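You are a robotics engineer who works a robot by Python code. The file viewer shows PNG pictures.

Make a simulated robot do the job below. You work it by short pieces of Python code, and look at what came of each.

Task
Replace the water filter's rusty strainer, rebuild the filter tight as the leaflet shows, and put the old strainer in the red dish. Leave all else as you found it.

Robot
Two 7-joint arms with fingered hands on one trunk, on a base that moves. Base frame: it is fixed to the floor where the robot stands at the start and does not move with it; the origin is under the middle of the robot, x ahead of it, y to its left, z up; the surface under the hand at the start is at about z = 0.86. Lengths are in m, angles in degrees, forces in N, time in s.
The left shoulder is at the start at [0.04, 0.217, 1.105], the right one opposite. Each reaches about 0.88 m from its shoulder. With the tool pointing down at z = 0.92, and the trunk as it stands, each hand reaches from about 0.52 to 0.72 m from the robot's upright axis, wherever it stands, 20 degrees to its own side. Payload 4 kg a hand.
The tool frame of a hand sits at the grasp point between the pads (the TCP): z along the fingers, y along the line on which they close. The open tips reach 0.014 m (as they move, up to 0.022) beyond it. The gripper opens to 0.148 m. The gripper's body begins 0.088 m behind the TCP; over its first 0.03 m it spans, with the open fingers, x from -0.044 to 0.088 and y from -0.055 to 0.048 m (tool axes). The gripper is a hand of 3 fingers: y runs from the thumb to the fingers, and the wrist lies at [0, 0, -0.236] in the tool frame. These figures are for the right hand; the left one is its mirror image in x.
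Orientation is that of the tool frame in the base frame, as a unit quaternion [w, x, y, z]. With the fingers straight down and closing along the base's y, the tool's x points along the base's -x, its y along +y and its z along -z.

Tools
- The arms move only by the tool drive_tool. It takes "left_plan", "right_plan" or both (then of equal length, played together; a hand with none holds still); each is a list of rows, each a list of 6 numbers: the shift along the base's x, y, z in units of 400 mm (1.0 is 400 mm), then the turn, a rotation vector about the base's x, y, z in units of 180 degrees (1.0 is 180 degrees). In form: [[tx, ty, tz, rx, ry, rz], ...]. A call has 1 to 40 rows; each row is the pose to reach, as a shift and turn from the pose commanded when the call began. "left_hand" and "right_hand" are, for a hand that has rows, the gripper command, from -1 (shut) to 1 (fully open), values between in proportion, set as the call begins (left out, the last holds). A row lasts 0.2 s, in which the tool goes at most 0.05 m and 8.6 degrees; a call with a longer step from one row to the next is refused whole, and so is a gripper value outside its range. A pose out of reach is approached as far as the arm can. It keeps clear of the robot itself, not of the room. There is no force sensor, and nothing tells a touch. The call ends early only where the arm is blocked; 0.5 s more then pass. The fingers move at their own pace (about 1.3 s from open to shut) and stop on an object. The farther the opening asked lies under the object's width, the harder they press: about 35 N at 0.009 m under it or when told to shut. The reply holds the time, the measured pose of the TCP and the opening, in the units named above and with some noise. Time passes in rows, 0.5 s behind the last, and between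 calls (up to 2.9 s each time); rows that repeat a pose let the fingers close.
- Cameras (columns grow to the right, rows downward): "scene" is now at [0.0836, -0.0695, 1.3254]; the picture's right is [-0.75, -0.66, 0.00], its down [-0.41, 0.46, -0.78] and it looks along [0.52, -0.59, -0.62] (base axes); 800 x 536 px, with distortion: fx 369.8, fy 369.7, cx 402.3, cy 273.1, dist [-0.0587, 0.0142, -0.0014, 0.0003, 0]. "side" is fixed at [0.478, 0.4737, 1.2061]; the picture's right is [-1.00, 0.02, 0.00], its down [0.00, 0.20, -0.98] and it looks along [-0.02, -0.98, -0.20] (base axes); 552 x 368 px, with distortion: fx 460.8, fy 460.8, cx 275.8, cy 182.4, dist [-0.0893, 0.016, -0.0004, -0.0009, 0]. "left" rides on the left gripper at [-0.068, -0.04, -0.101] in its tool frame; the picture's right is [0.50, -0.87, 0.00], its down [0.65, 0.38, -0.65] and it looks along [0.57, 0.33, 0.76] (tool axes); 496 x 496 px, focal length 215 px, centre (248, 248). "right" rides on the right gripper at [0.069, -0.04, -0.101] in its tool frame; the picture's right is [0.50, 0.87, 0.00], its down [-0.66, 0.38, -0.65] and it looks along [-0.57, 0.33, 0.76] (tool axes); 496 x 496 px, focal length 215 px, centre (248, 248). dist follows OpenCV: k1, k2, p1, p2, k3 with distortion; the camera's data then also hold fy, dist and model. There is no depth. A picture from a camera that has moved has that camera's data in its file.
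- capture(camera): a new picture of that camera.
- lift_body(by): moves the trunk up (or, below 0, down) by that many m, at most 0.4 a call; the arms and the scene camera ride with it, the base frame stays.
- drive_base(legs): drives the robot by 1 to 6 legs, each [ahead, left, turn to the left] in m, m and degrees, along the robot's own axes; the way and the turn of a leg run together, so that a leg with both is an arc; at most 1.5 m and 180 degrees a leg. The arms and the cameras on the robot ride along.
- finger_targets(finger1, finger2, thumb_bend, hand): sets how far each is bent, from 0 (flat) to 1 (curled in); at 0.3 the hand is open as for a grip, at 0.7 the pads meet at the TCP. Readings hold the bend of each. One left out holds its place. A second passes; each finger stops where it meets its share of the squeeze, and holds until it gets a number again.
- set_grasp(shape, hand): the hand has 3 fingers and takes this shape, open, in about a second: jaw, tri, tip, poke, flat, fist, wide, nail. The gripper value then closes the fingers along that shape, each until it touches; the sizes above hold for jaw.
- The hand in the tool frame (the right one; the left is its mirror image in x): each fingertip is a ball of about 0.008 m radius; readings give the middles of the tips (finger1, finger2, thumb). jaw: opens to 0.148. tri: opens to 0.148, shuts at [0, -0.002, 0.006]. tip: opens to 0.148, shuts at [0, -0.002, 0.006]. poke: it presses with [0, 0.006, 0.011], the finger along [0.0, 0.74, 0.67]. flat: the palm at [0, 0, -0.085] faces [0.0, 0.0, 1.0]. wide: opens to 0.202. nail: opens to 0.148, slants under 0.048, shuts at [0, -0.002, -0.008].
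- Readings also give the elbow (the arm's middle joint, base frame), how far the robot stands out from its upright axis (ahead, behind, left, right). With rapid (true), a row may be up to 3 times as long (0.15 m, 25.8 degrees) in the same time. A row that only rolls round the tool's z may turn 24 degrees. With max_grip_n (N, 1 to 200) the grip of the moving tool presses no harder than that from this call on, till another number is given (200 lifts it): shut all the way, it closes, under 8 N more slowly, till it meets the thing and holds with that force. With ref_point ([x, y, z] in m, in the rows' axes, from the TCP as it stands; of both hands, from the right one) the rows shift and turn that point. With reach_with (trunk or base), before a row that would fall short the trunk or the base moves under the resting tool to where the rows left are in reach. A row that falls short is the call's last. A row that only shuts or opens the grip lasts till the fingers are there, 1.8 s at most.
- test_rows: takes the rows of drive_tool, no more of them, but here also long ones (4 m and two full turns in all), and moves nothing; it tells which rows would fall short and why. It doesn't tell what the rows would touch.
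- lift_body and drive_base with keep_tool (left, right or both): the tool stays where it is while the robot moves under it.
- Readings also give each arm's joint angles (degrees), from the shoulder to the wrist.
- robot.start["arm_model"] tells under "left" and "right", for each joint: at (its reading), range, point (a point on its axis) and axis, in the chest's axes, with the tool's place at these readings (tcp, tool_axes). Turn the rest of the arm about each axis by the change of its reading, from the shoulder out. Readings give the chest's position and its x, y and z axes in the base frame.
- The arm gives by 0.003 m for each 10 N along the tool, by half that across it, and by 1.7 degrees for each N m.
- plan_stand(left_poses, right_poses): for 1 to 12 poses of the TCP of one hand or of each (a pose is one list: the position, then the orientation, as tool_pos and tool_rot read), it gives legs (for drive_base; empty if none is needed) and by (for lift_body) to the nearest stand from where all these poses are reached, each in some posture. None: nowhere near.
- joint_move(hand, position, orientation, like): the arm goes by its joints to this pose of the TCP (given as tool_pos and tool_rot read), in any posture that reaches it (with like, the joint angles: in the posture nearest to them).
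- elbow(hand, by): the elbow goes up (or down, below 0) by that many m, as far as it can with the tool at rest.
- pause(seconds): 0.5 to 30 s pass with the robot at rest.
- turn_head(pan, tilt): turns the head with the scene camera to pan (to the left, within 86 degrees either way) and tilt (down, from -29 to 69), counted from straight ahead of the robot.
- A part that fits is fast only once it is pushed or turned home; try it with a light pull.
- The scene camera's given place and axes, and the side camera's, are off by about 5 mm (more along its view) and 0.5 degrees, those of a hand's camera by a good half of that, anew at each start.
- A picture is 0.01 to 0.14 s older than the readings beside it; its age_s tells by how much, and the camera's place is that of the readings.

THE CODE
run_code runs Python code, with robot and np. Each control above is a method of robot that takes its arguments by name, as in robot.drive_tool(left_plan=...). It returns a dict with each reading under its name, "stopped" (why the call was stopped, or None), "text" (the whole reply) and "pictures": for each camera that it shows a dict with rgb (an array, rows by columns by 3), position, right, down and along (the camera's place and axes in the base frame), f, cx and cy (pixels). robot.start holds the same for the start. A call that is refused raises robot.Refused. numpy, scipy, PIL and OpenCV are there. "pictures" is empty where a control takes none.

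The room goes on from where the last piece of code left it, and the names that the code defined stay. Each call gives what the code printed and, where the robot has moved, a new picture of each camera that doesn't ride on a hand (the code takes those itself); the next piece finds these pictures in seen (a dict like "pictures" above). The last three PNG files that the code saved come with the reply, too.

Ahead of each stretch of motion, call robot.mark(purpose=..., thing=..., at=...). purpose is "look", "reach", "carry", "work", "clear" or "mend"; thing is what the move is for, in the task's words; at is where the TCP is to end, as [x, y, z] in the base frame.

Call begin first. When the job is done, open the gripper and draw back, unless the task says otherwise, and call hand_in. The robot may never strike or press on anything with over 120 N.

Request:
begin()

```text
The code runs in /workdir/runs/start0.
t: 0.0
left_tool_pos: [0.448, -0.0662, 1.0523]
left_tool_rot: [-0.001, -0.002, 1.0, 0.001]
left_finger_gap: 0.1478
left_shape: jaw
left_bend: [0.3, 0.3, 0.3]
left_fingertips: [[-0.071, 0.0418, 0.0057], [0.0715, 0.0411, 0.0063], [0.0007, -0.0816, 0.006]]
left_joint angles: [116.5, 2.8, -92.6, 82.7, -100.4, 112.4, -46.8]
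left_elbow: [0.3687, 0.2037, 1.2653]
right_tool_pos: [0.2937, -0.4208, 1.1226]
right_tool_rot: [-0.001, 0.001, 1.0, 0.0]
right_finger_gap: 0.1476
right_shape: jaw
right_bend: [0.3, 0.3, 0.3]
right_fingertips: [[0.0709, 0.0413, 0.0065], [-0.0702, 0.0408, 0.0064], [-0.0001, -0.0819, 0.0064]]
right_joint angles: [8.3, 119.3, 17.5, 113.4, -95.7, 124.1, 76.0]
right_elbow: [0.0386, -0.5332, 1.2942]
trunk travel left (down, up): [-0.275, 0.231]
robot x, y, heading: [0.0, -0.0037, 0.2]
stands out: [0.543, 0.276, 0.276, 0.613]
chest position: [0.0033, -0.0019, 1.1045]
chest axes: [[1.0, 0.0, -0.0034], [0.0, 1.0, 0.0021], [0.0034, -0.0021, 1.0]]
head pan, tilt: [-48.4, 38.1]
at 0 s; pictures: scene, side
```

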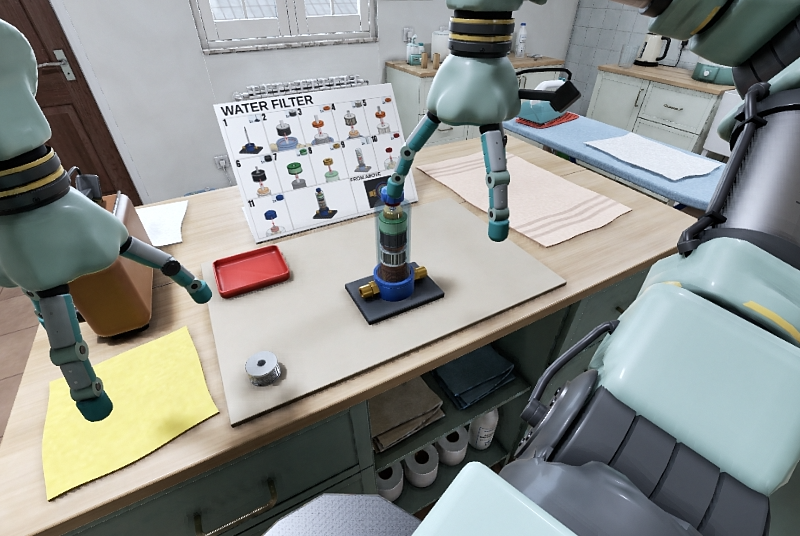

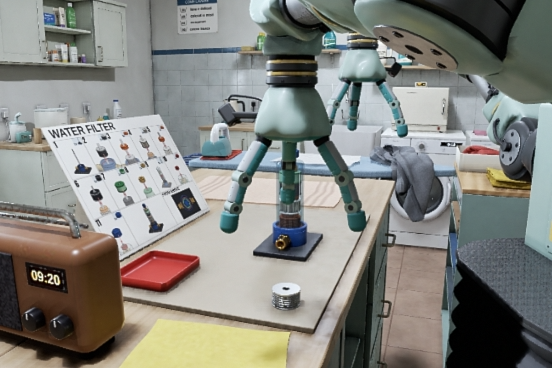

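```python
from PIL import Image
import cv2, json
print(robot.start.keys())
print(robot.start['pictures'].keys())
def save(a,name,box=None,s=1):
    im=Image.fromarray(a)
    if box: im=im.crop(box)
    if s!=1: im=im.resize((int(im.width*s),int(im.height*s)),Image.LANCZOS)
    im.save(name)
P=robot.start['pictures']
save(P['scene']['rgb'],'a.png',(200,70,430,260),5)
l=robot.capture(camera='left'); r=robot.capture(camera='right')
print(l.keys()); print({k:v for k,v in l['pictures']['left'].items() if k!='rgb'})
save(l['pictures']['left']['rgb'],'l.png',s=2); save(r['pictures']['right']['rgb'],'r.png',s=2)
print(robot.start['arm_model'])
print({k:v for k,v in P['scene'].items() if k!='rgb'})
```

```text
dict_keys(['stopped', 'text', 't', 'left_tool_pos', 'left_tool_rot', 'left_finger_gap', 'left_shape', 'left_bend', 'left_fingertips', 'left_joint angles', 'left_elbow', 'right_tool_pos', 'right_tool_rot', 'right_finger_gap', 'right_shape', 'right_bend', 'right_fingertips', 'right_joint angles', 'right_elbow', 'trunk travel left (down, up)', 'robot x, y, heading', 'stands out', 'chest position', 'chest axes', 'head pan, tilt', 'pictures', 'arm_model'])
dict_keys(['scene', 'right', 'left', 'side'])
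dict_keys(['stopped', 'text', 'taken', 'pictures'])
{'position': array([ 0.5178, -0.1051,  1.1551]), 'right': array([-4.974e-01, -8.675e-01,  6.000e-04]), 'down': array([-0.6552,  0.3762,  0.6551]), 'along': array([-0.5685,  0.3255, -0.7556]), 'f': 214.7, 'cx': 248.0, 'cy': 248.0, 'age_s': 0.133}
{'left': {'at': [116.54, 2.82, -92.62, 82.7, -100.39, 112.41, -46.85], 'range': [[-66.0, 170.0], [-23.0, 147.0], [-147.0, 147.0], [2.0, 144.0], [-164.0, 164.0], [-164.0, 164.0], [-172.0, 172.0]], 'point': [[0.0362, 0.1488, 0.0006], [0.0362, 0.2189, 0.0005], [0.134, 0.2244, 0.0497], [0.364, 0.2073, 0.164], [0.4061, 0.1252, 0.1811], [0.4396, -0.0606, 0.1888], [0.4399, -0.0608, 0.1338]], 'axis': [[0.0, -1.0, 0.0021], [-0.4498, 0.0019, 0.8931], [-0.892, -0.0502, -0.4492], [0.4473, 0.0438, -0.8933], [-0.1774, 0.9833, -0.0406], [0.588, 0.6354, 0.5005], [-0.005, 0.0041, 1.0]], 'slides': [False, False, False, False, False, False, False], 'tcp': [0.4408, -0.0615, -0.0469], 'tool_axes': [[-1.0, -0.0028, -0.005], [-0.0027, 1.0, -0.0041], [0.005, -0.0041, -1.0]]}, 'right': {'at': [8.28, 119.31, 17.52, 113.36, -95.74, 124.12, 76.03], 'range': [[-66.0, 170.0], [-23.0, 147.0], [-147.0, 147.0], [2.0, 144.0], [-164.0, 164.0], [-164.0, 164.0], [-172.0, 172.0]], 'point': [[0.0362, -0.144, 0.0013], [0.0362, -0.2142, 0.0014], [0.0283, -0.3096, 0.0547], [0.0371, -0.5278, 0.1909], [0.1222, -0.5073, 0.2246], [0.2844, -0.4164, 0.2576], [0.2848, -0.4165, 0.2026]], 'axis': [[0.0, -1.0, 0.0021], [-0.9891, -0.0003, -0.1475], [-0.0722, -0.871, 0.486], [-0.4204, 0.4685, 0.7771], [0.859, 0.4814, 0.1744], [0.2141, 0.8385, -0.5011], [0.0061, -0.0026, -1.0]], 'slides': [False, False, False, False, False, False, False], 'tcp': [0.2859, -0.417, 0.0219], 'tool_axes': [[-1.0, 0.0023, -0.0061], [0.0023, 1.0, -0.0026],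 [0.0061, -0.0026, -1.0]]}}
{'position': array([ 0.0836, -0.0695,  1.3254]), 'right': array([-0.7483, -0.6633,  0.0011]), 'down': array([-0.4124,  0.4638, -0.7841]), 'along': array([ 0.5196, -0.5872, -0.6206]), 'f': 369.8, 'cx': 402.3, 'cy': 273.1, 'fy': 369.7, 'dist': array([-0.0587,  0.0142, -0.0014,  0.0003,  0.    ]), 'model': 'radial', 'age_s': 0.135}
at 0 s; pictures: a.png, l.png, r.png
```

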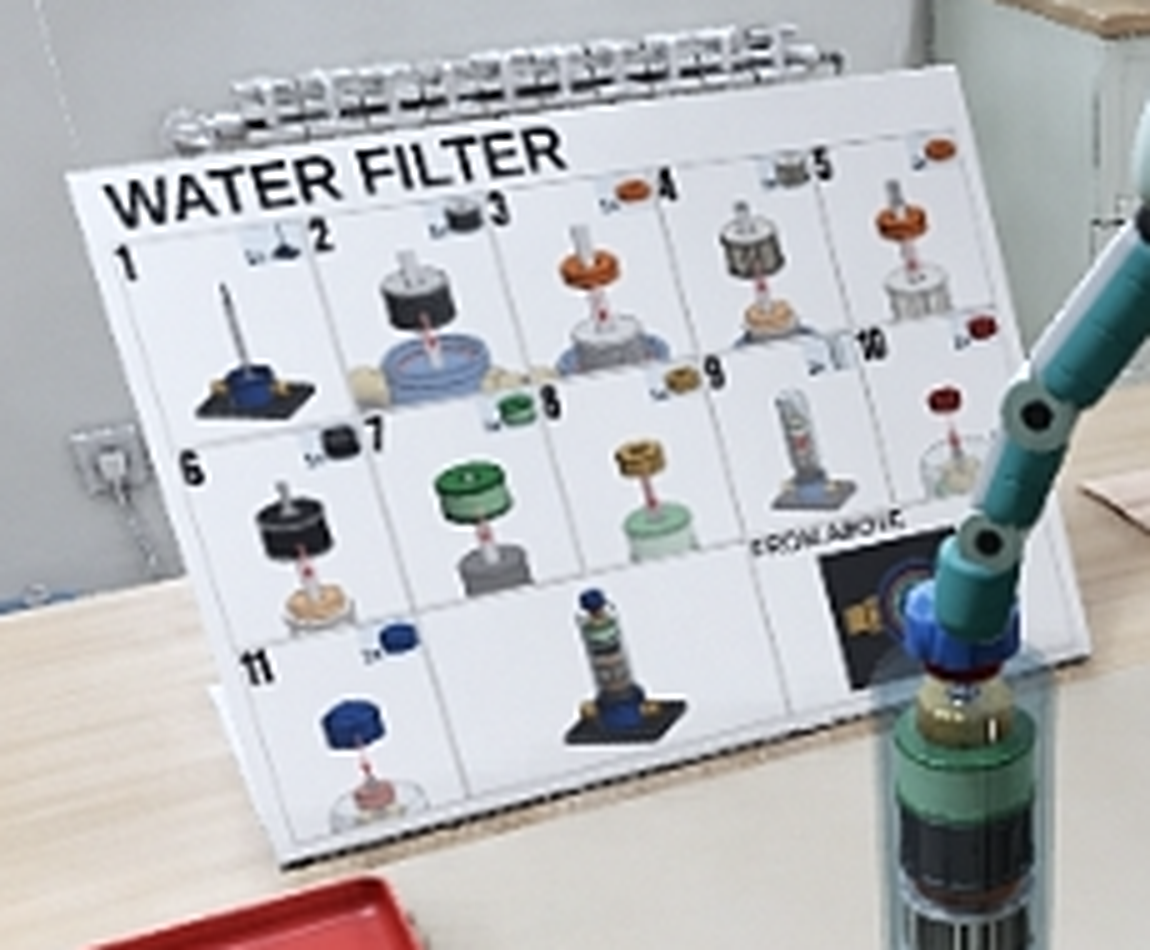

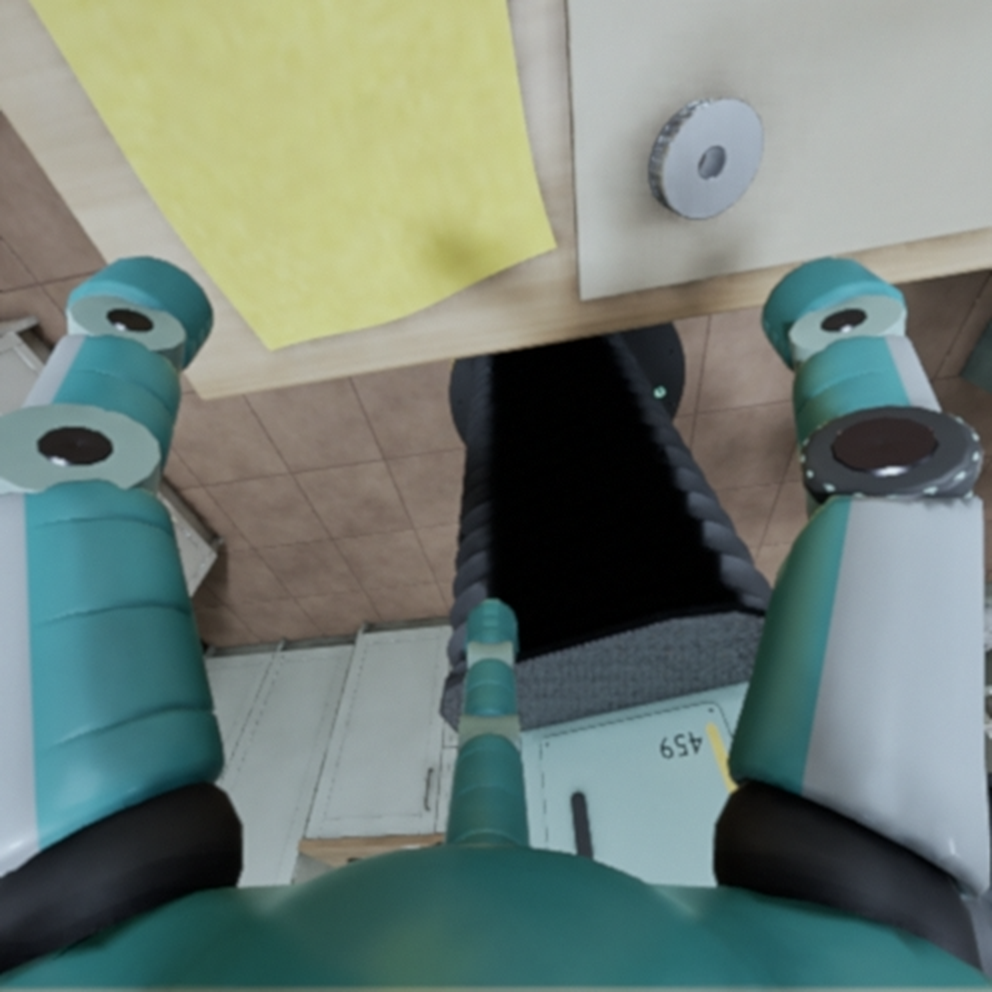

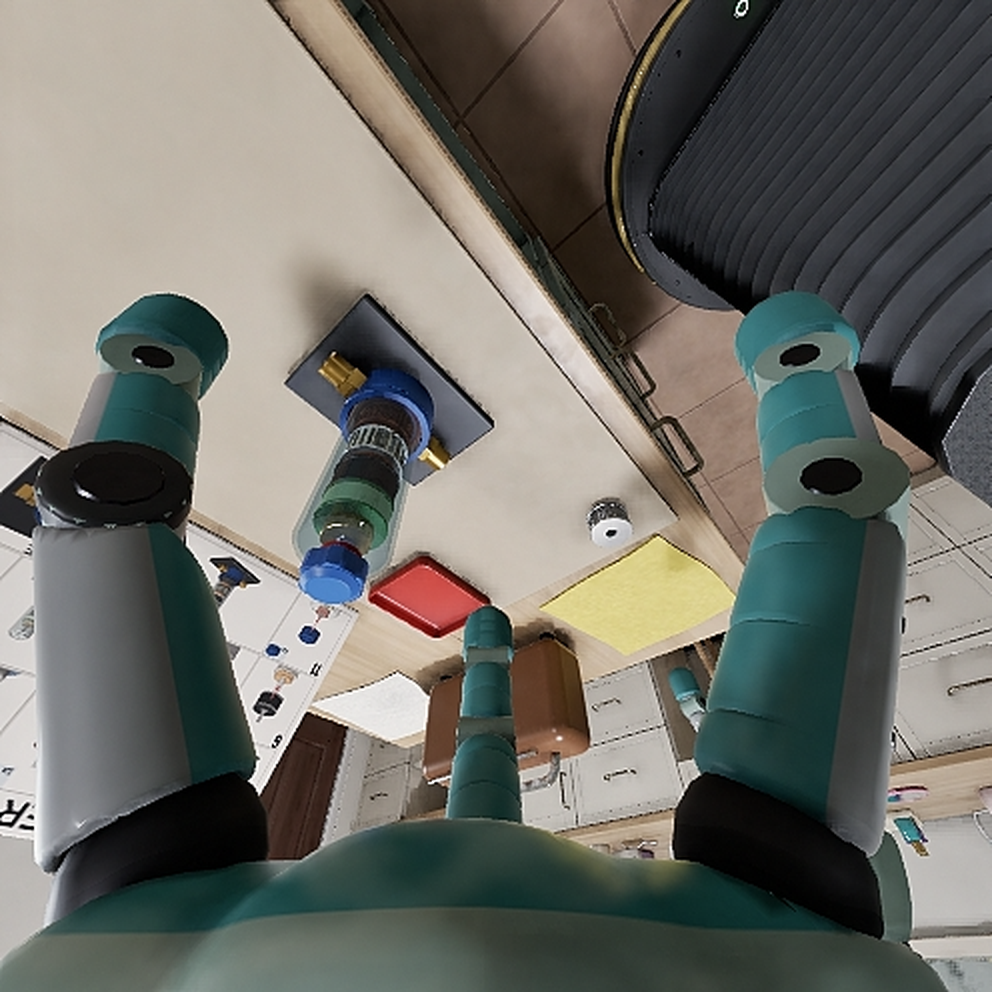

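```python
def avg(cam,n=6):
    ps=[robot.capture(camera=cam)['pictures'][cam] for i in range(n)]
    p=dict(ps[-1]); p['rgb']=np.mean([q['rgb'].astype(float) for q in ps],0).round().astype(np.uint8)
    return p
S0=avg('scene'); D0=avg('side'); R0=avg('right'); L0=avg('left')
save(S0['rgb'],'a.png',(335,170,455,330),7)
save(D0['rgb'],'b.png',(240,120,340,270),7)
save(R0['rgb'],'c.png',(130,135,260,315),6)
```

```text
at 0 s; pictures: a.png, b.png, c.png
```

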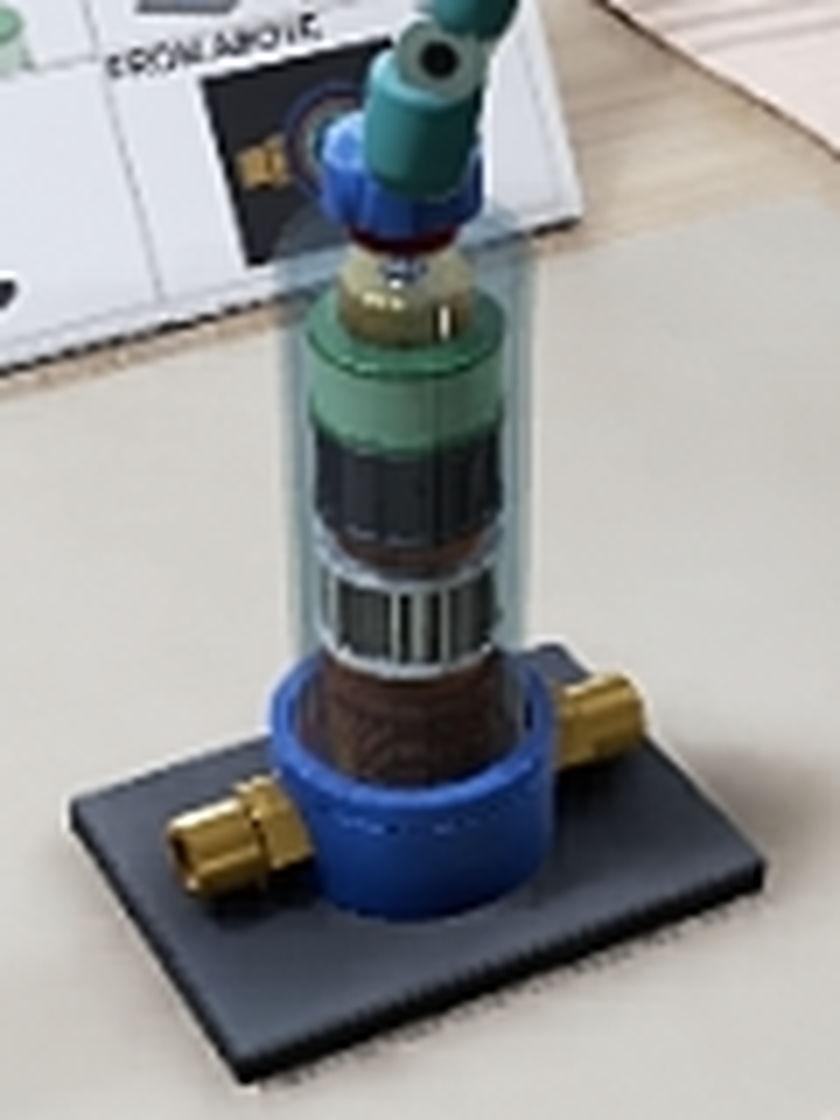

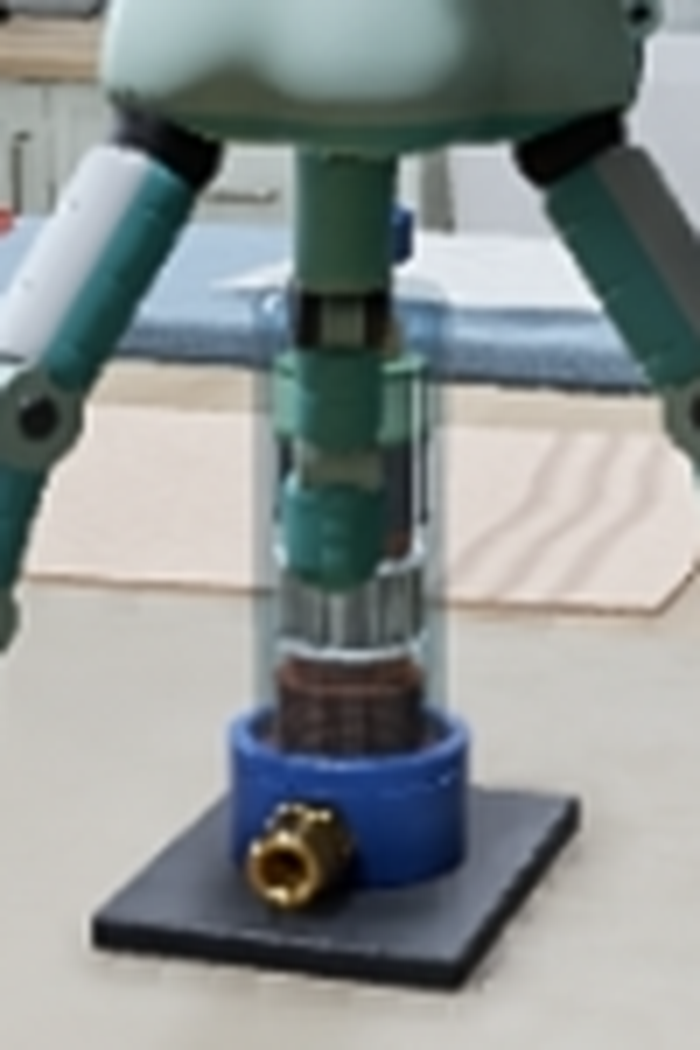

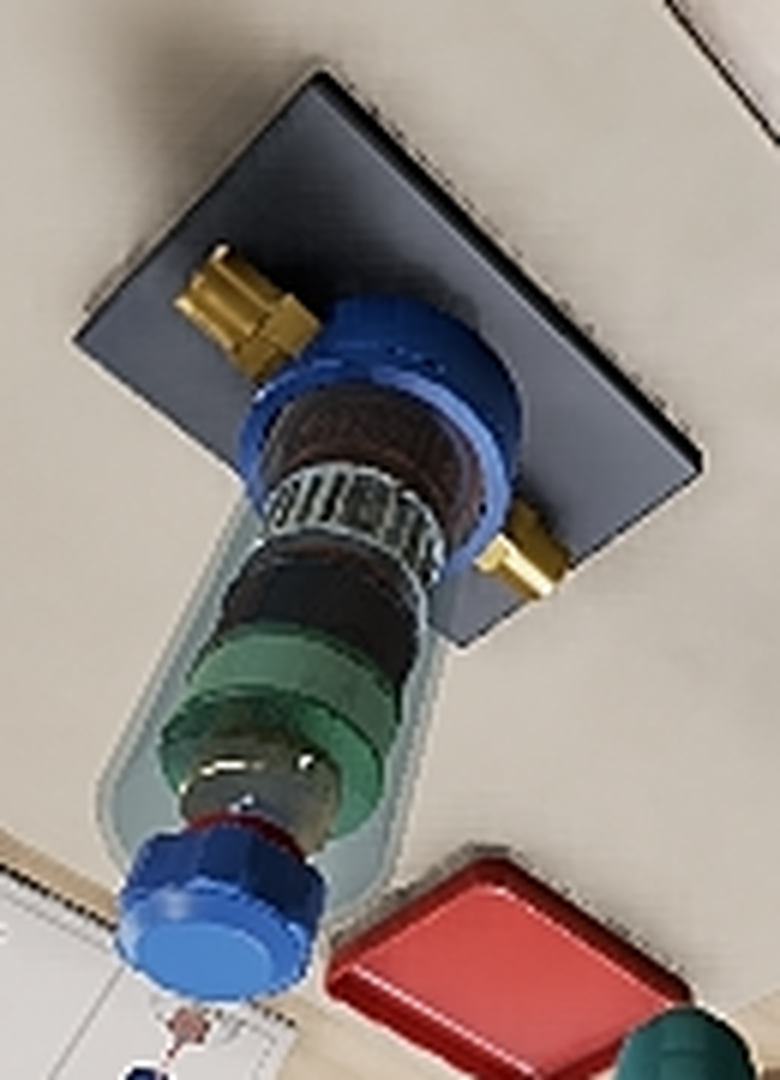

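```python
def K(p): return np.array([[p['f'],0,p['cx']],[0,p.get('fy',p['f']),p['cy']],[0,0,1.]])
def Rm(p):
    R=np.array([p['right'],p['down'],p['along']],float)
    u,s,vt=np.linalg.svd(R); return u@vt
def ray(p,uv):
    d=np.array(p.get('dist',np.zeros(5)),float)
    n=cv2.undistortPoints(np.array([[uv]],float),K(p),d)[0,0]
    v=Rm(p).T@np.array([n[0],n[1],1]); return np.array(p['position']),v/np.linalg.norm(v)
def proj(p,X):
    X=np.atleast_2d(np.array(X,float)); c=(X-p['position'])@Rm(p).T
    d=np.array(p.get('dist',np.zeros(5)),float)
    return cv2.projectPoints(c,np.zeros(3),np.zeros(3),K(p),d)[0][:,0]
def onz(p,uv,z):
    o,v=ray(p,uv); return o+v*(z-o[2])/v[2]
def tri(*obs):
    A=np.zeros((3,3));b=np.zeros(3);rs=[]
    for p,uv in obs:
        o,v=ray(p,uv);M=np.eye(3)-np.outer(v,v);A+=M;b+=M@o;rs.append((o,M))
    X=np.linalg.solve(A,b); return X,[round(float(np.linalg.norm(M@(X-o))),4) for o,M in rs]
np.set_printoptions(precision=4,suppress=True)
def cr(box,s): return lambda x,y:(box[0]+x/s-0.5,box[1]+y/s-0.5)
a=cr((335,170),7);b=cr((240,120),7);c=cr((130,135),6)
# plate top corners
print(tri((S0,a(242,1060)),(D0,b(458,962)),(R0,c(703,462))))
print(tri((S0,a(72,805)),(D0,b(92,918)),(R0,c(462,650))))
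print(tri((S0,a(765,862)),(D0,b(580,795)),(R0,c(318,80))))
print(tri((S0,a(556,645)),(R0,c(75,342))))
print('knob',tri((S0,a(402,140)),(R0,c(205,957))))
print('new', tri((S0,(261,362)),(D0,(286,288)),(R0,(305,266)),(L0,(356,80))))
save(S0['rgb'],'a.png',(210,85,310,180),11)
save(S0['rgb'],'b.png',(295,80,405,180),11)
save(D0['rgb'],'c.png',(40,110,215,265),7)
```

```text
(array([ 0.4064, -0.3574,  0.8844]), [0.0039, 0.0021, 0.0041])
(array([ 0.5082, -0.3927,  0.8852]), [0.0028, 0.0018, 0.0024])
(array([ 0.3566, -0.4945,  0.8874]), [0.003, 0.0021, 0.0027])
(array([ 0.4617, -0.5339,  0.8799]), [0.0016, 0.0016])
knob (array([ 0.4363, -0.4446,  1.0782]), [0.0007, 0.0007])
new (array([ 0.4529, -0.1862,  0.8992]), [0.0035, 0.0037, 0.0033, 0.0032])
at 0 s; pictures: a.png, b.png, c.png
```

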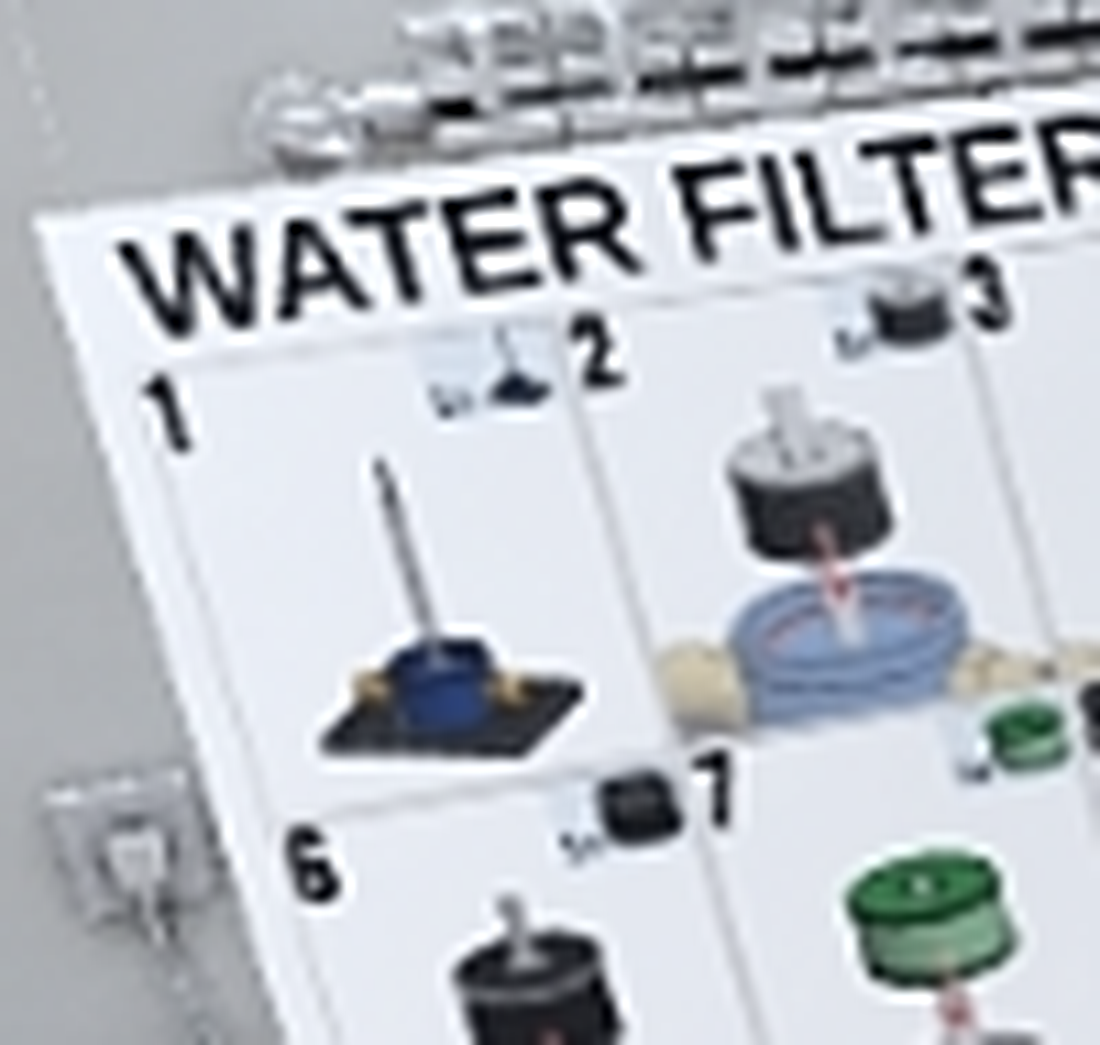

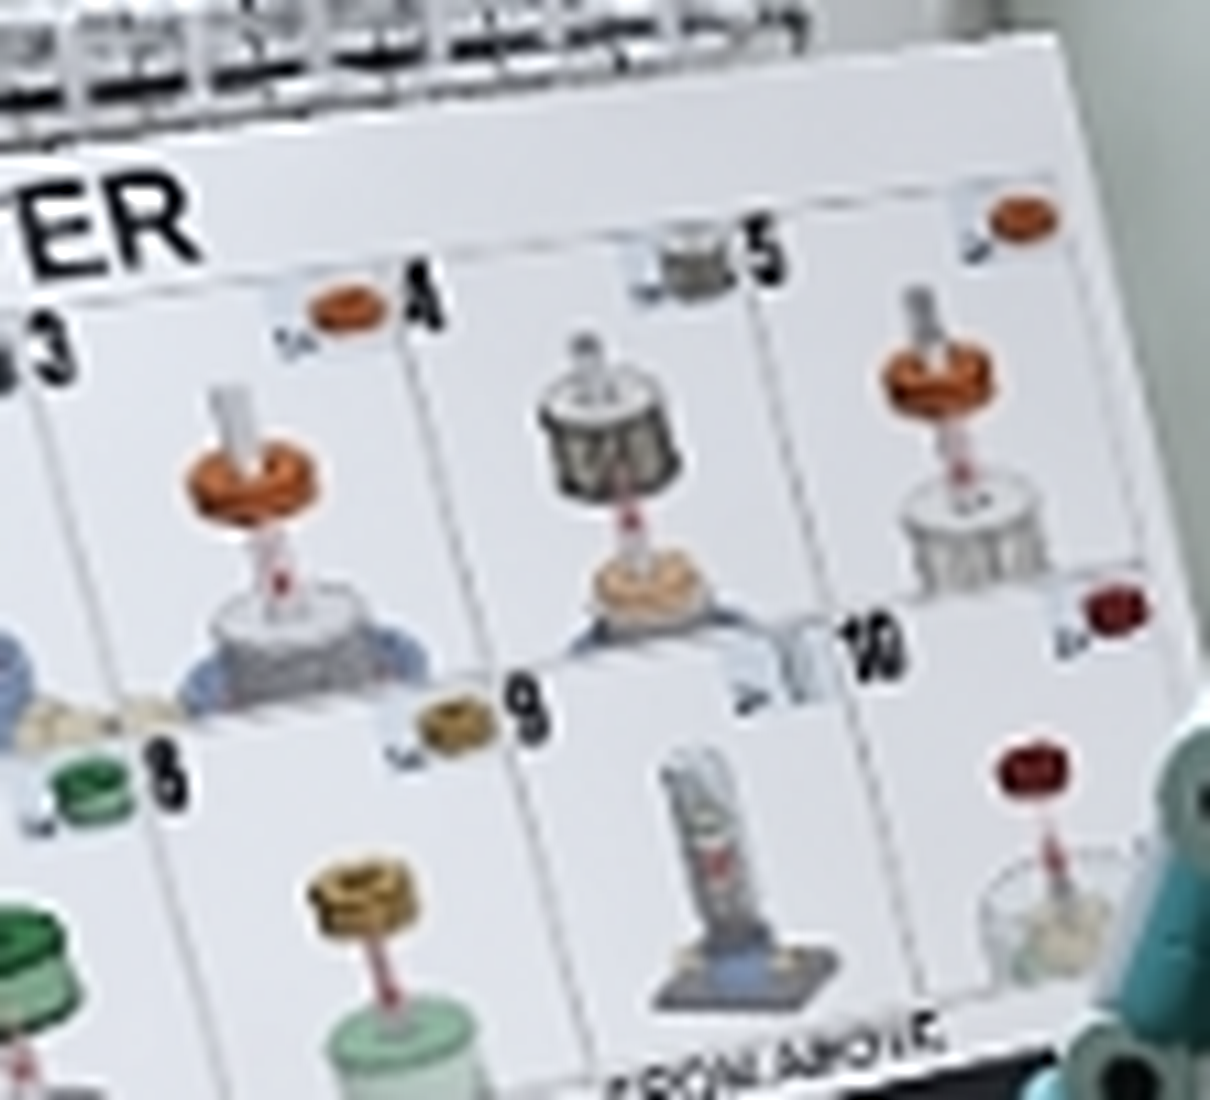

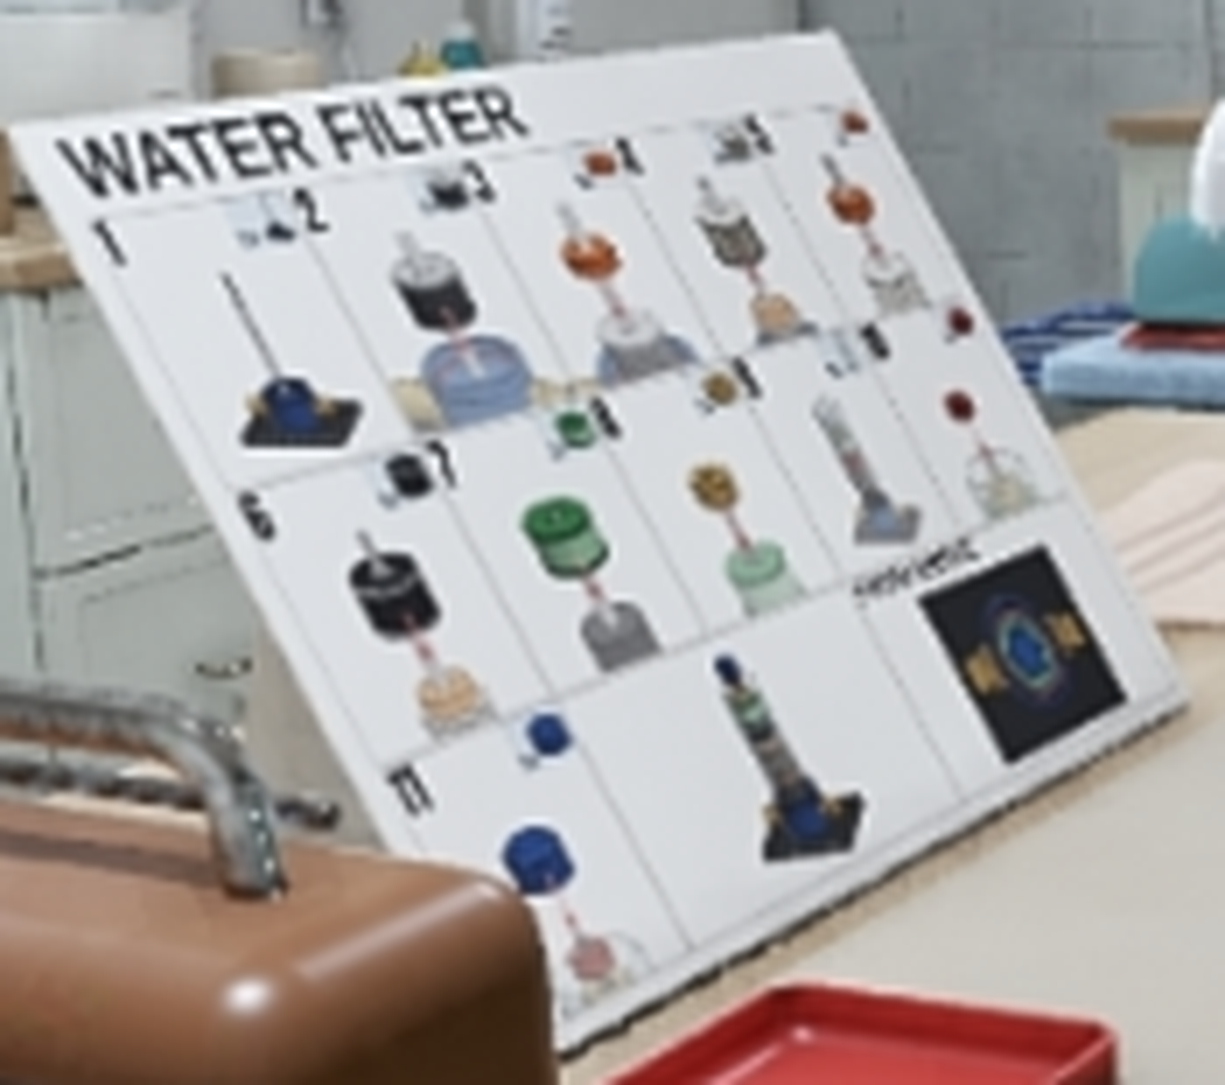

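```python
from PIL import ImageDraw
def zoom(p,box,s,step=10,pts=None,name=None,polys=None):
    im=Image.fromarray(p['rgb']).crop(box); im=im.resize((im.width*s,im.height*s),Image.BICUBIC)
    d=ImageDraw.Draw(im)
    T=lambda u,v:((u-box[0]+0.5)*s,(v-box[1]+0.5)*s)
    if step:
        for u in range(-(-box[0]//step)*step,box[2],step):
            x,_=T(u,0); d.line([x,0,x,8],fill=(255,0,0)); d.text((x+2,8),str(u),fill=(255,0,0))
        for v in range(-(-box[1]//step)*step,box[3],step):
            _,y=T(0,v); d.line([0,y,8,y],fill=(255,0,0)); d.text((10,y-5),str(v),fill=(255,0,0))
    if pts is not None:
        for u,v in pts:
            x,y=T(u,v); d.line([x-6,y,x+6,y],fill=(255,0,255)); d.line([x,y-6,x,y+6],fill=(255,0,255))
    if polys:
        for pl,col in polys: d.line([T(u,v) for u,v in pl],fill=col)
    if name: im.save(name)
    return im
def patches(items,name,h=10,s=12,cols=5):
    ims=[]
    for lab,p,(u,v) in items:
        b=(int(round(u))-h,int(round(v))-h,int(round(u))+h,int(round(v))+h)
        im=zoom(p,b,s,step=5,pts=[(u,v)]); ImageDraw.Draw(im).text((60,2*h*s-14),lab,fill=(0,255,0)); ims.append(im)
    W=2*h*s+4; rows=-(-len(ims)//cols); o=Image.new('RGB',(W*cols,W*rows))
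    for i,im in enumerate(ims): o.paste(im,((i%cols)*W,(i//cols)*W))
    o.save(name)
save(S0['rgb'],'a.png',(30,180,580,510),2.2)
save(D0['rgb'],'b.png',(80,150,420,368),3.5)
save(R0['rgb'],'c.png',(130,130,380,390),4.5)
```

```text
at 0 s; pictures: a.png, b.png, c.png
```

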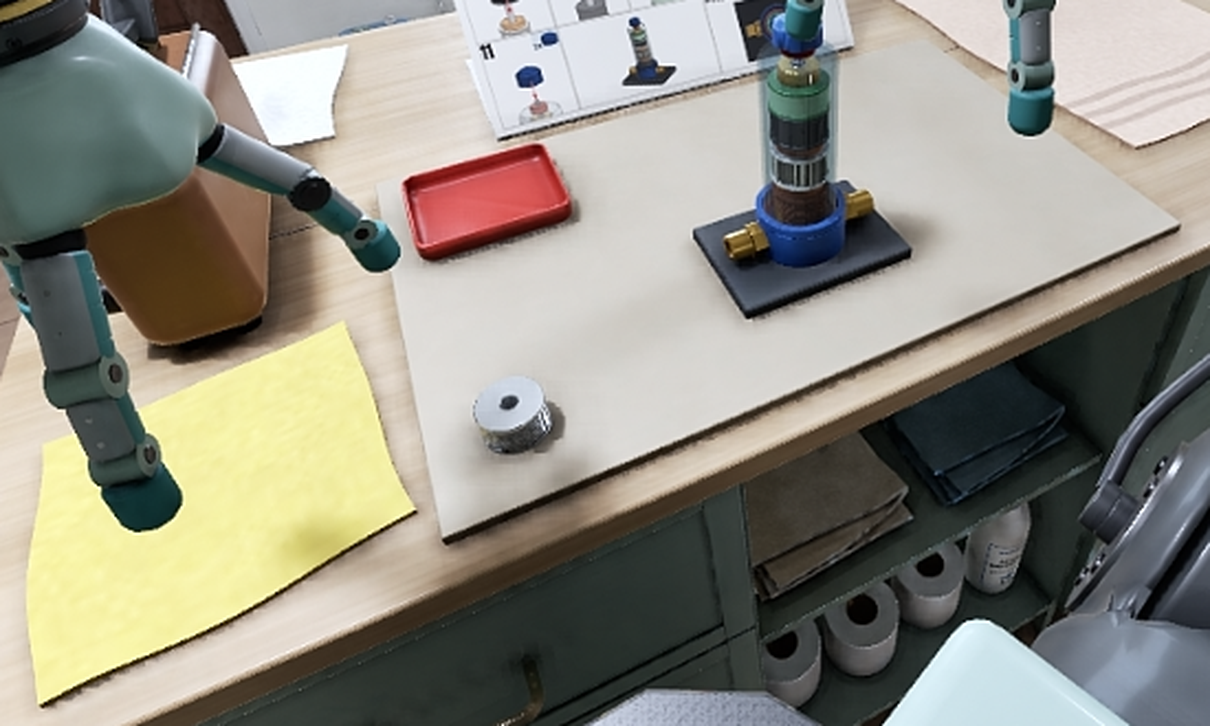

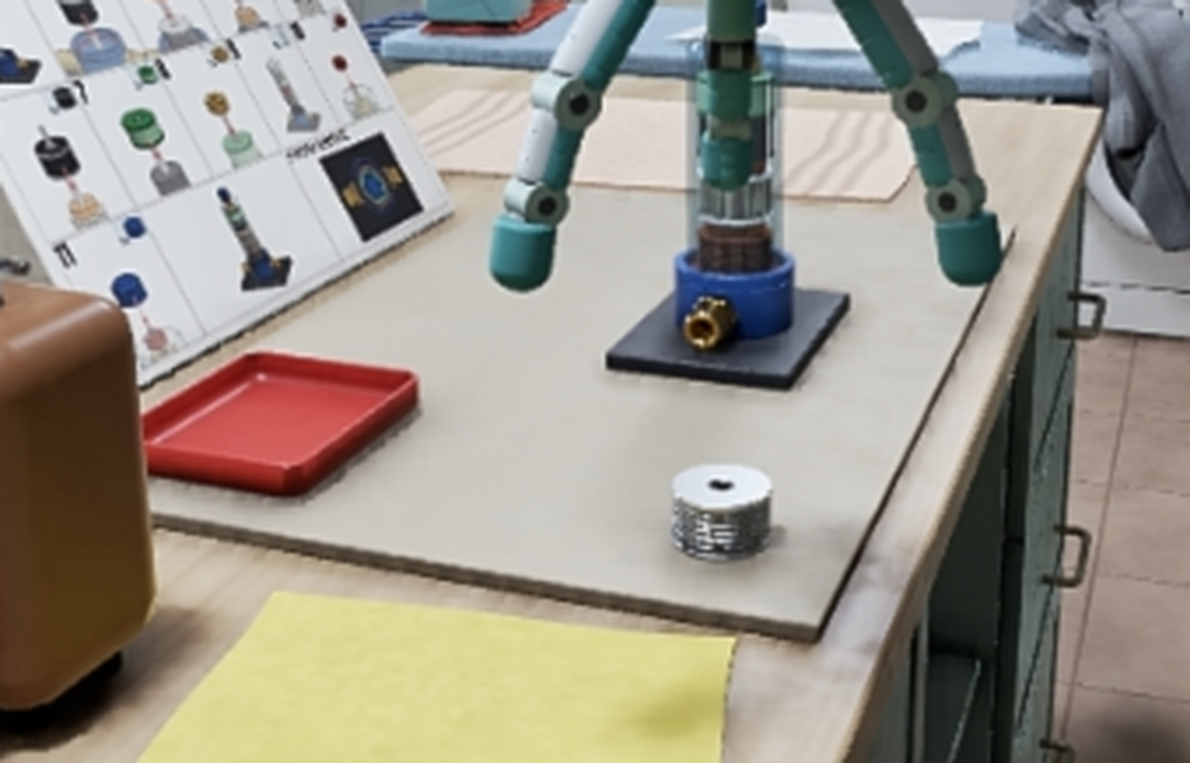

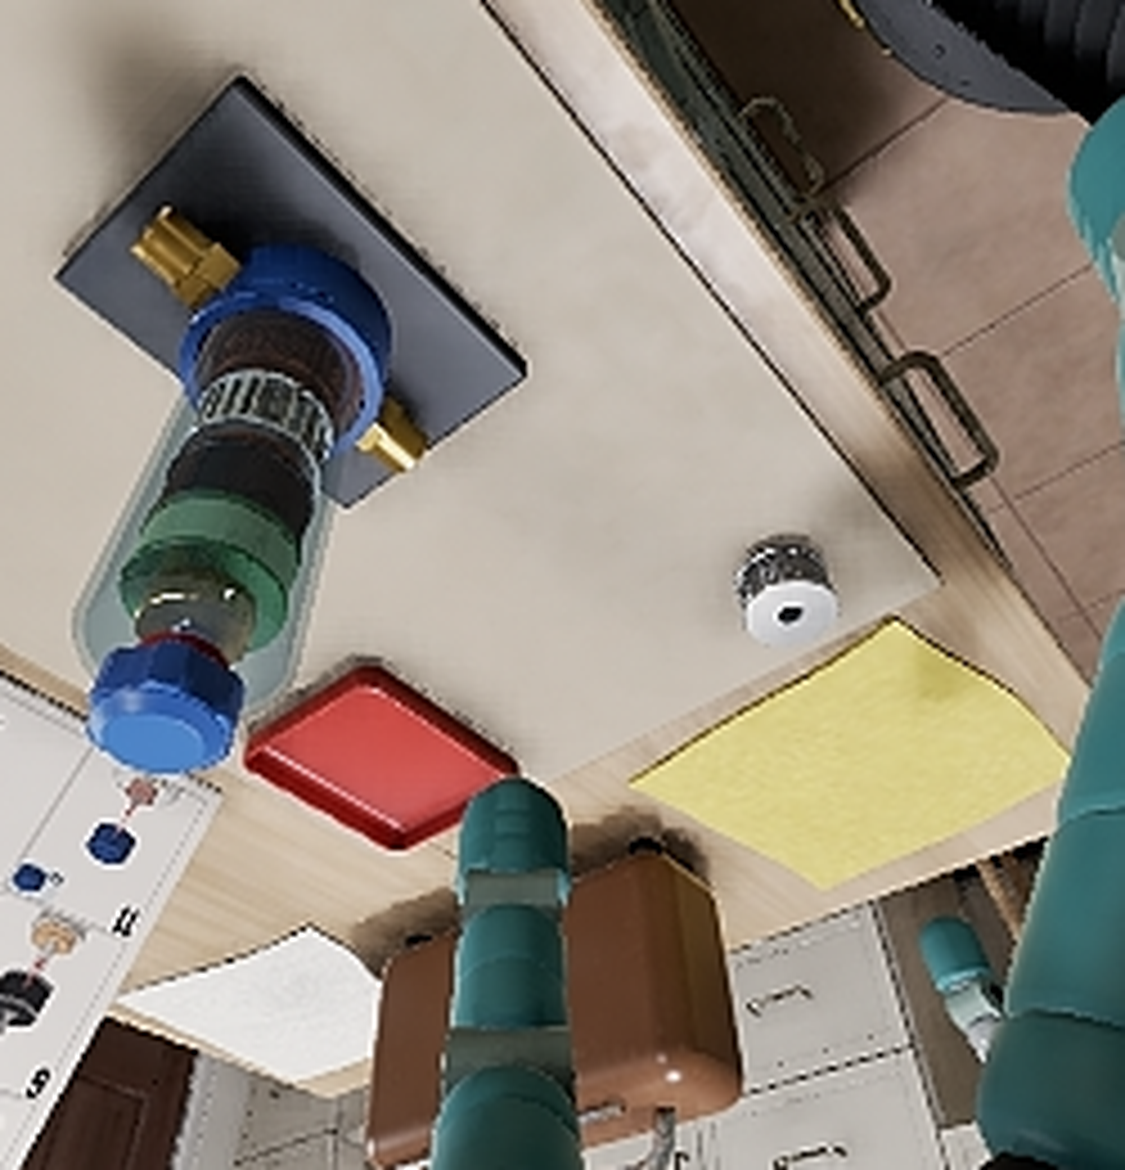

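```python
A=cr((30,180),2.2);B=cr((80,150),3.5);C=cr((130,130),4.5)
L=lambda x,y:(x/2-0.5,y/2-0.5)
obs={
'hole':{'S0':A(509,402),'D0':B(721,485),'R0':C(790,613),'L0':L(711,161)},
'mat1':{'S0':A(443,538),'D0':B(819,626),'R0':C(940,579),'L0':L(580,299)},
'yel1':{'S0':A(416,511),'D0':B(737,638),'R0':C(893,618),'L0':L(556,246)},
'yel2':{'S0':A(344,321),'D0':B(274,592),'R0':C(630,786)},
'yel3':{'S0':A(38,704),'L0':L(273,349)},
'p1':{'S0':a(242,1060),'D0':b(458,962),'R0':c(703,462)},
'p2':{'S0':a(72,805),'D0':b(92,918),'R0':c(462,650)},
'p3':{'S0':a(765,862),'D0':b(580,795),'R0':c(318,80)},
'p4':{'S0':a(556,645),'R0':c(75,342)},
'mat2':{'S0':A(1181,225),'D0':B(1016,226)},
}
cams={'S0':S0,'D0':D0,'R0':R0,'L0':L0}
it=[(k+' '+cn,cams[cn],uv) for k,o in obs.items() for cn,uv in o.items()]
patches(it[:15],'a.png'); patches(it[15:],'b.png')
```

```text
at 0 s; pictures: a.png, b.png
```

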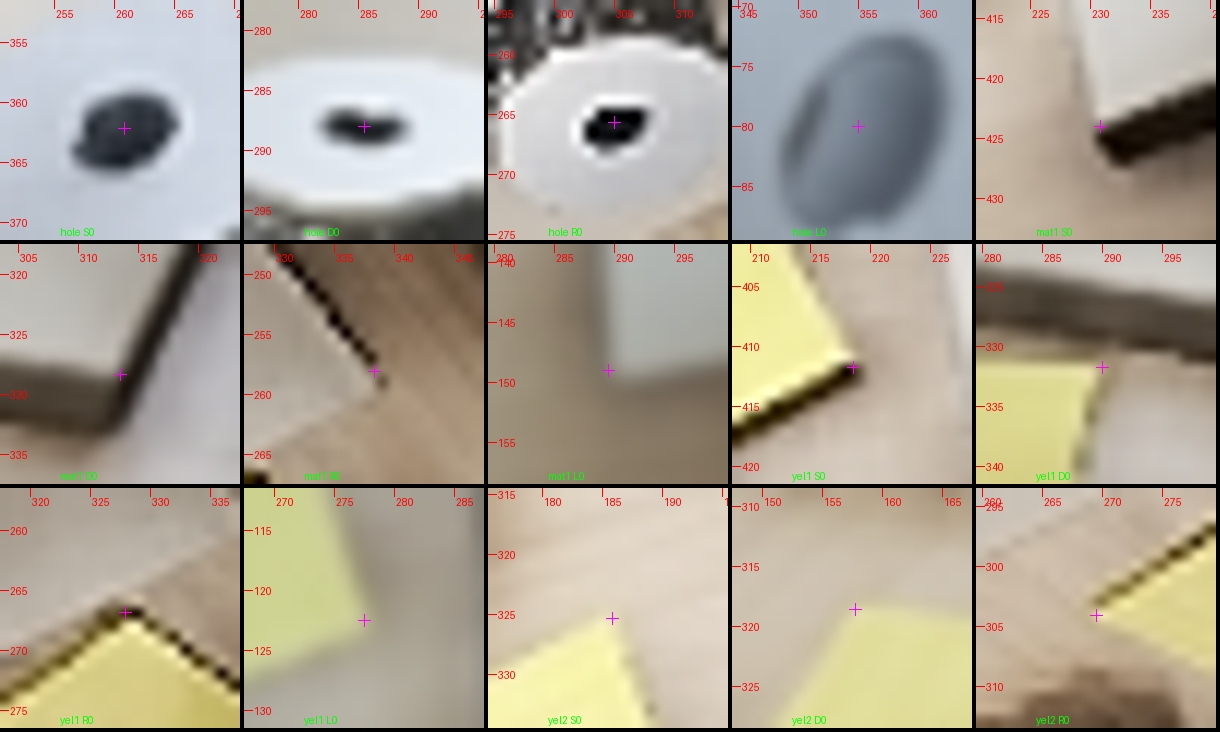

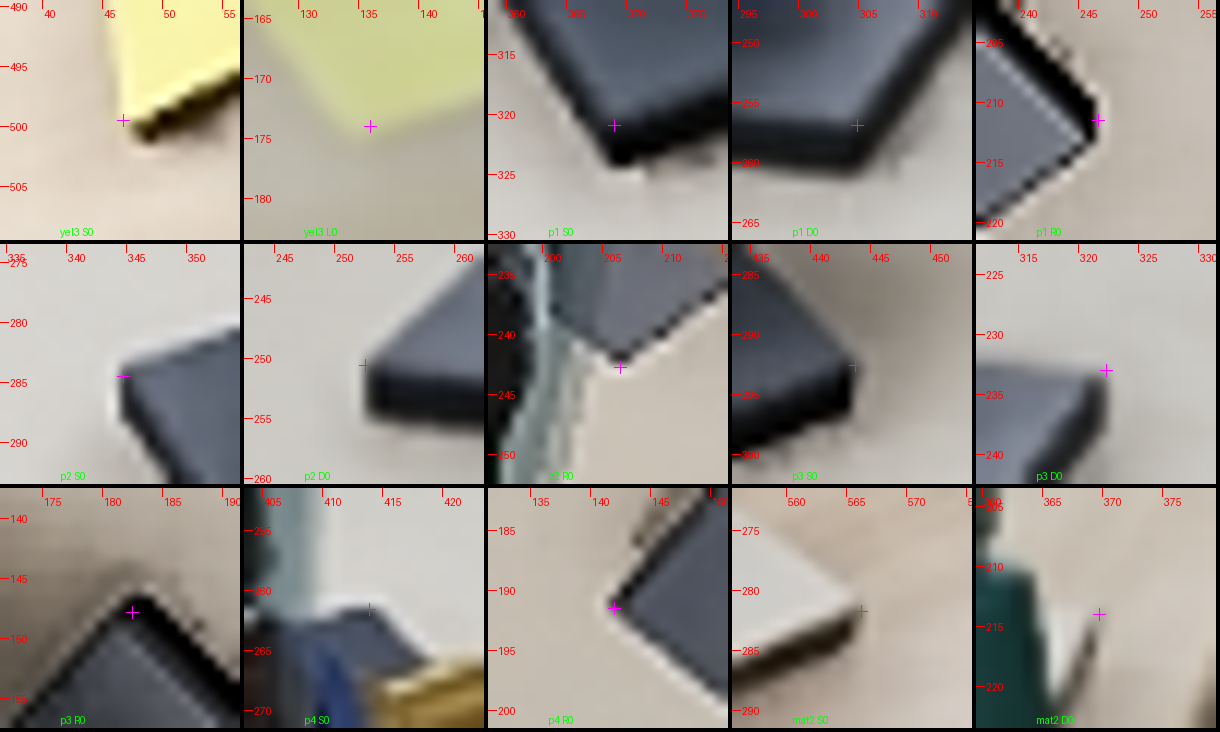

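```python
from scipy.spatial.transform import Rotation as Rot
def q2R(q): return Rot.from_quat([q[1],q[2],q[3],q[0]]).as_matrix()
def R2q(R): x=Rot.from_matrix(R).as_quat(); return np.array([x[3],x[0],x[1],x[2]])
def tips(r,h): return np.array(r[h+'_tool_pos'])+np.array(r[h+'_fingertips'])@q2R(r[h+'_tool_rot']).T
obs['mat1'].update(S0=(230.6,424.0),D0=(313.2,328.8),R0=(338.4,259.0),L0=(289.3,149.6))
obs['yel1'].update(S0=(218.5,411.0),D0=(289.6,331.6),R0=(328.0,267.3),L0=(277.7,123.3))
obs['yel2'].update(S0=(185.8,325.0),D0=(157.3,318.3),R0=(269.5,304.0))
obs['yel3'].update(S0=(47.2,500.2),L0=(135.2,174.6))
obs['p1'].update(S0=(369.1,321.0),D0=(304.5,257.2),R0=(246.0,213.0))
obs['p2'].update(S0=(344.6,283.8),D0=(252.5,250.8),R0=(206.5,242.6))
obs['p3'].update(S0=(443.0,292.5),D0=(322.3,233.0),R0=(181.5,147.8))
obs['p4'].update(S0=(413,261.3),R0=(142.2,191.8))
obs['hole'].update(R0=(305.0,266.0),L0=(355.3,80.5))
st=robot.start
it=[]
for h in('left','right'):
    for i,X in enumerate(tips(st,h)):
        for cn in('S0','D0','R0','L0'):
            p=cams[cn]; 
            if (X-p['position'])@p['along']<0.02: continue
            uv=proj(p,X)[0]
            if 0<uv[0]<p['rgb'].shape[1] and 0<uv[1]<p['rgb'].shape[0]:
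                it.append((f'{h}{i} {cn}',p,uv)); print(it[-1][0],uv,np.linalg.norm(X-p['position']))
patches([i for i in it if i[0][-2:] in('S0','D0')],'a.png',h=24,s=6,cols=4)
patches([i for i in it if i[0][-2:] in('R0','L0')],'b.png',h=48,s=3,cols=4)
```

```text
left0 S0 [ 64.3591 329.7843] 0.5188829931829104
left0 D0 [231.4186 230.8792] 0.5243422398150784
left0 R0 [360.2271 365.9007] 0.5547064011392073
left0 L0 [106.9234 165.7183] 0.13544766992433743
left1 S0 [107.9762 413.1356] 0.4069065454176422
left1 D0 [356.8433 229.9682] 0.5338285053551948
left1 R0 [426.8752 336.1934] 0.49314096174667044
left1 L0 [249.308  306.4671] 0.195513438936691
left2 S0 [205.7997 301.9157] 0.4654277594673359
left2 D0 [289.315 203.639] 0.6424647868952085
left2 R0 [342.6071 336.5121] 0.4223997776070996
left2 L0 [390.4578 165.8517] 0.13645959501725627
right0 S0 [499.2296 237.4529] 0.3989428902923832
right0 D0 [403.2027 135.9397] 0.8949158043350259
right0 R0 [391.774  166.7864] 0.13350839398875813
right1 S0 [399.1013 196.1013] 0.4678968250833533
right1 D0 [328.4909 135.8742] 0.8661143171063964
right1 R0 [247.792  308.5105] 0.1926903374175459
right2 S0 [499.0848 181.0989] 0.5249159347859073
right2 D0 [353.8258 129.7693] 0.9977142629769101
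right2 R0 [102.8926 166.5732] 0.13351644848323357
at 0 s; pictures: a.png, b.png
```

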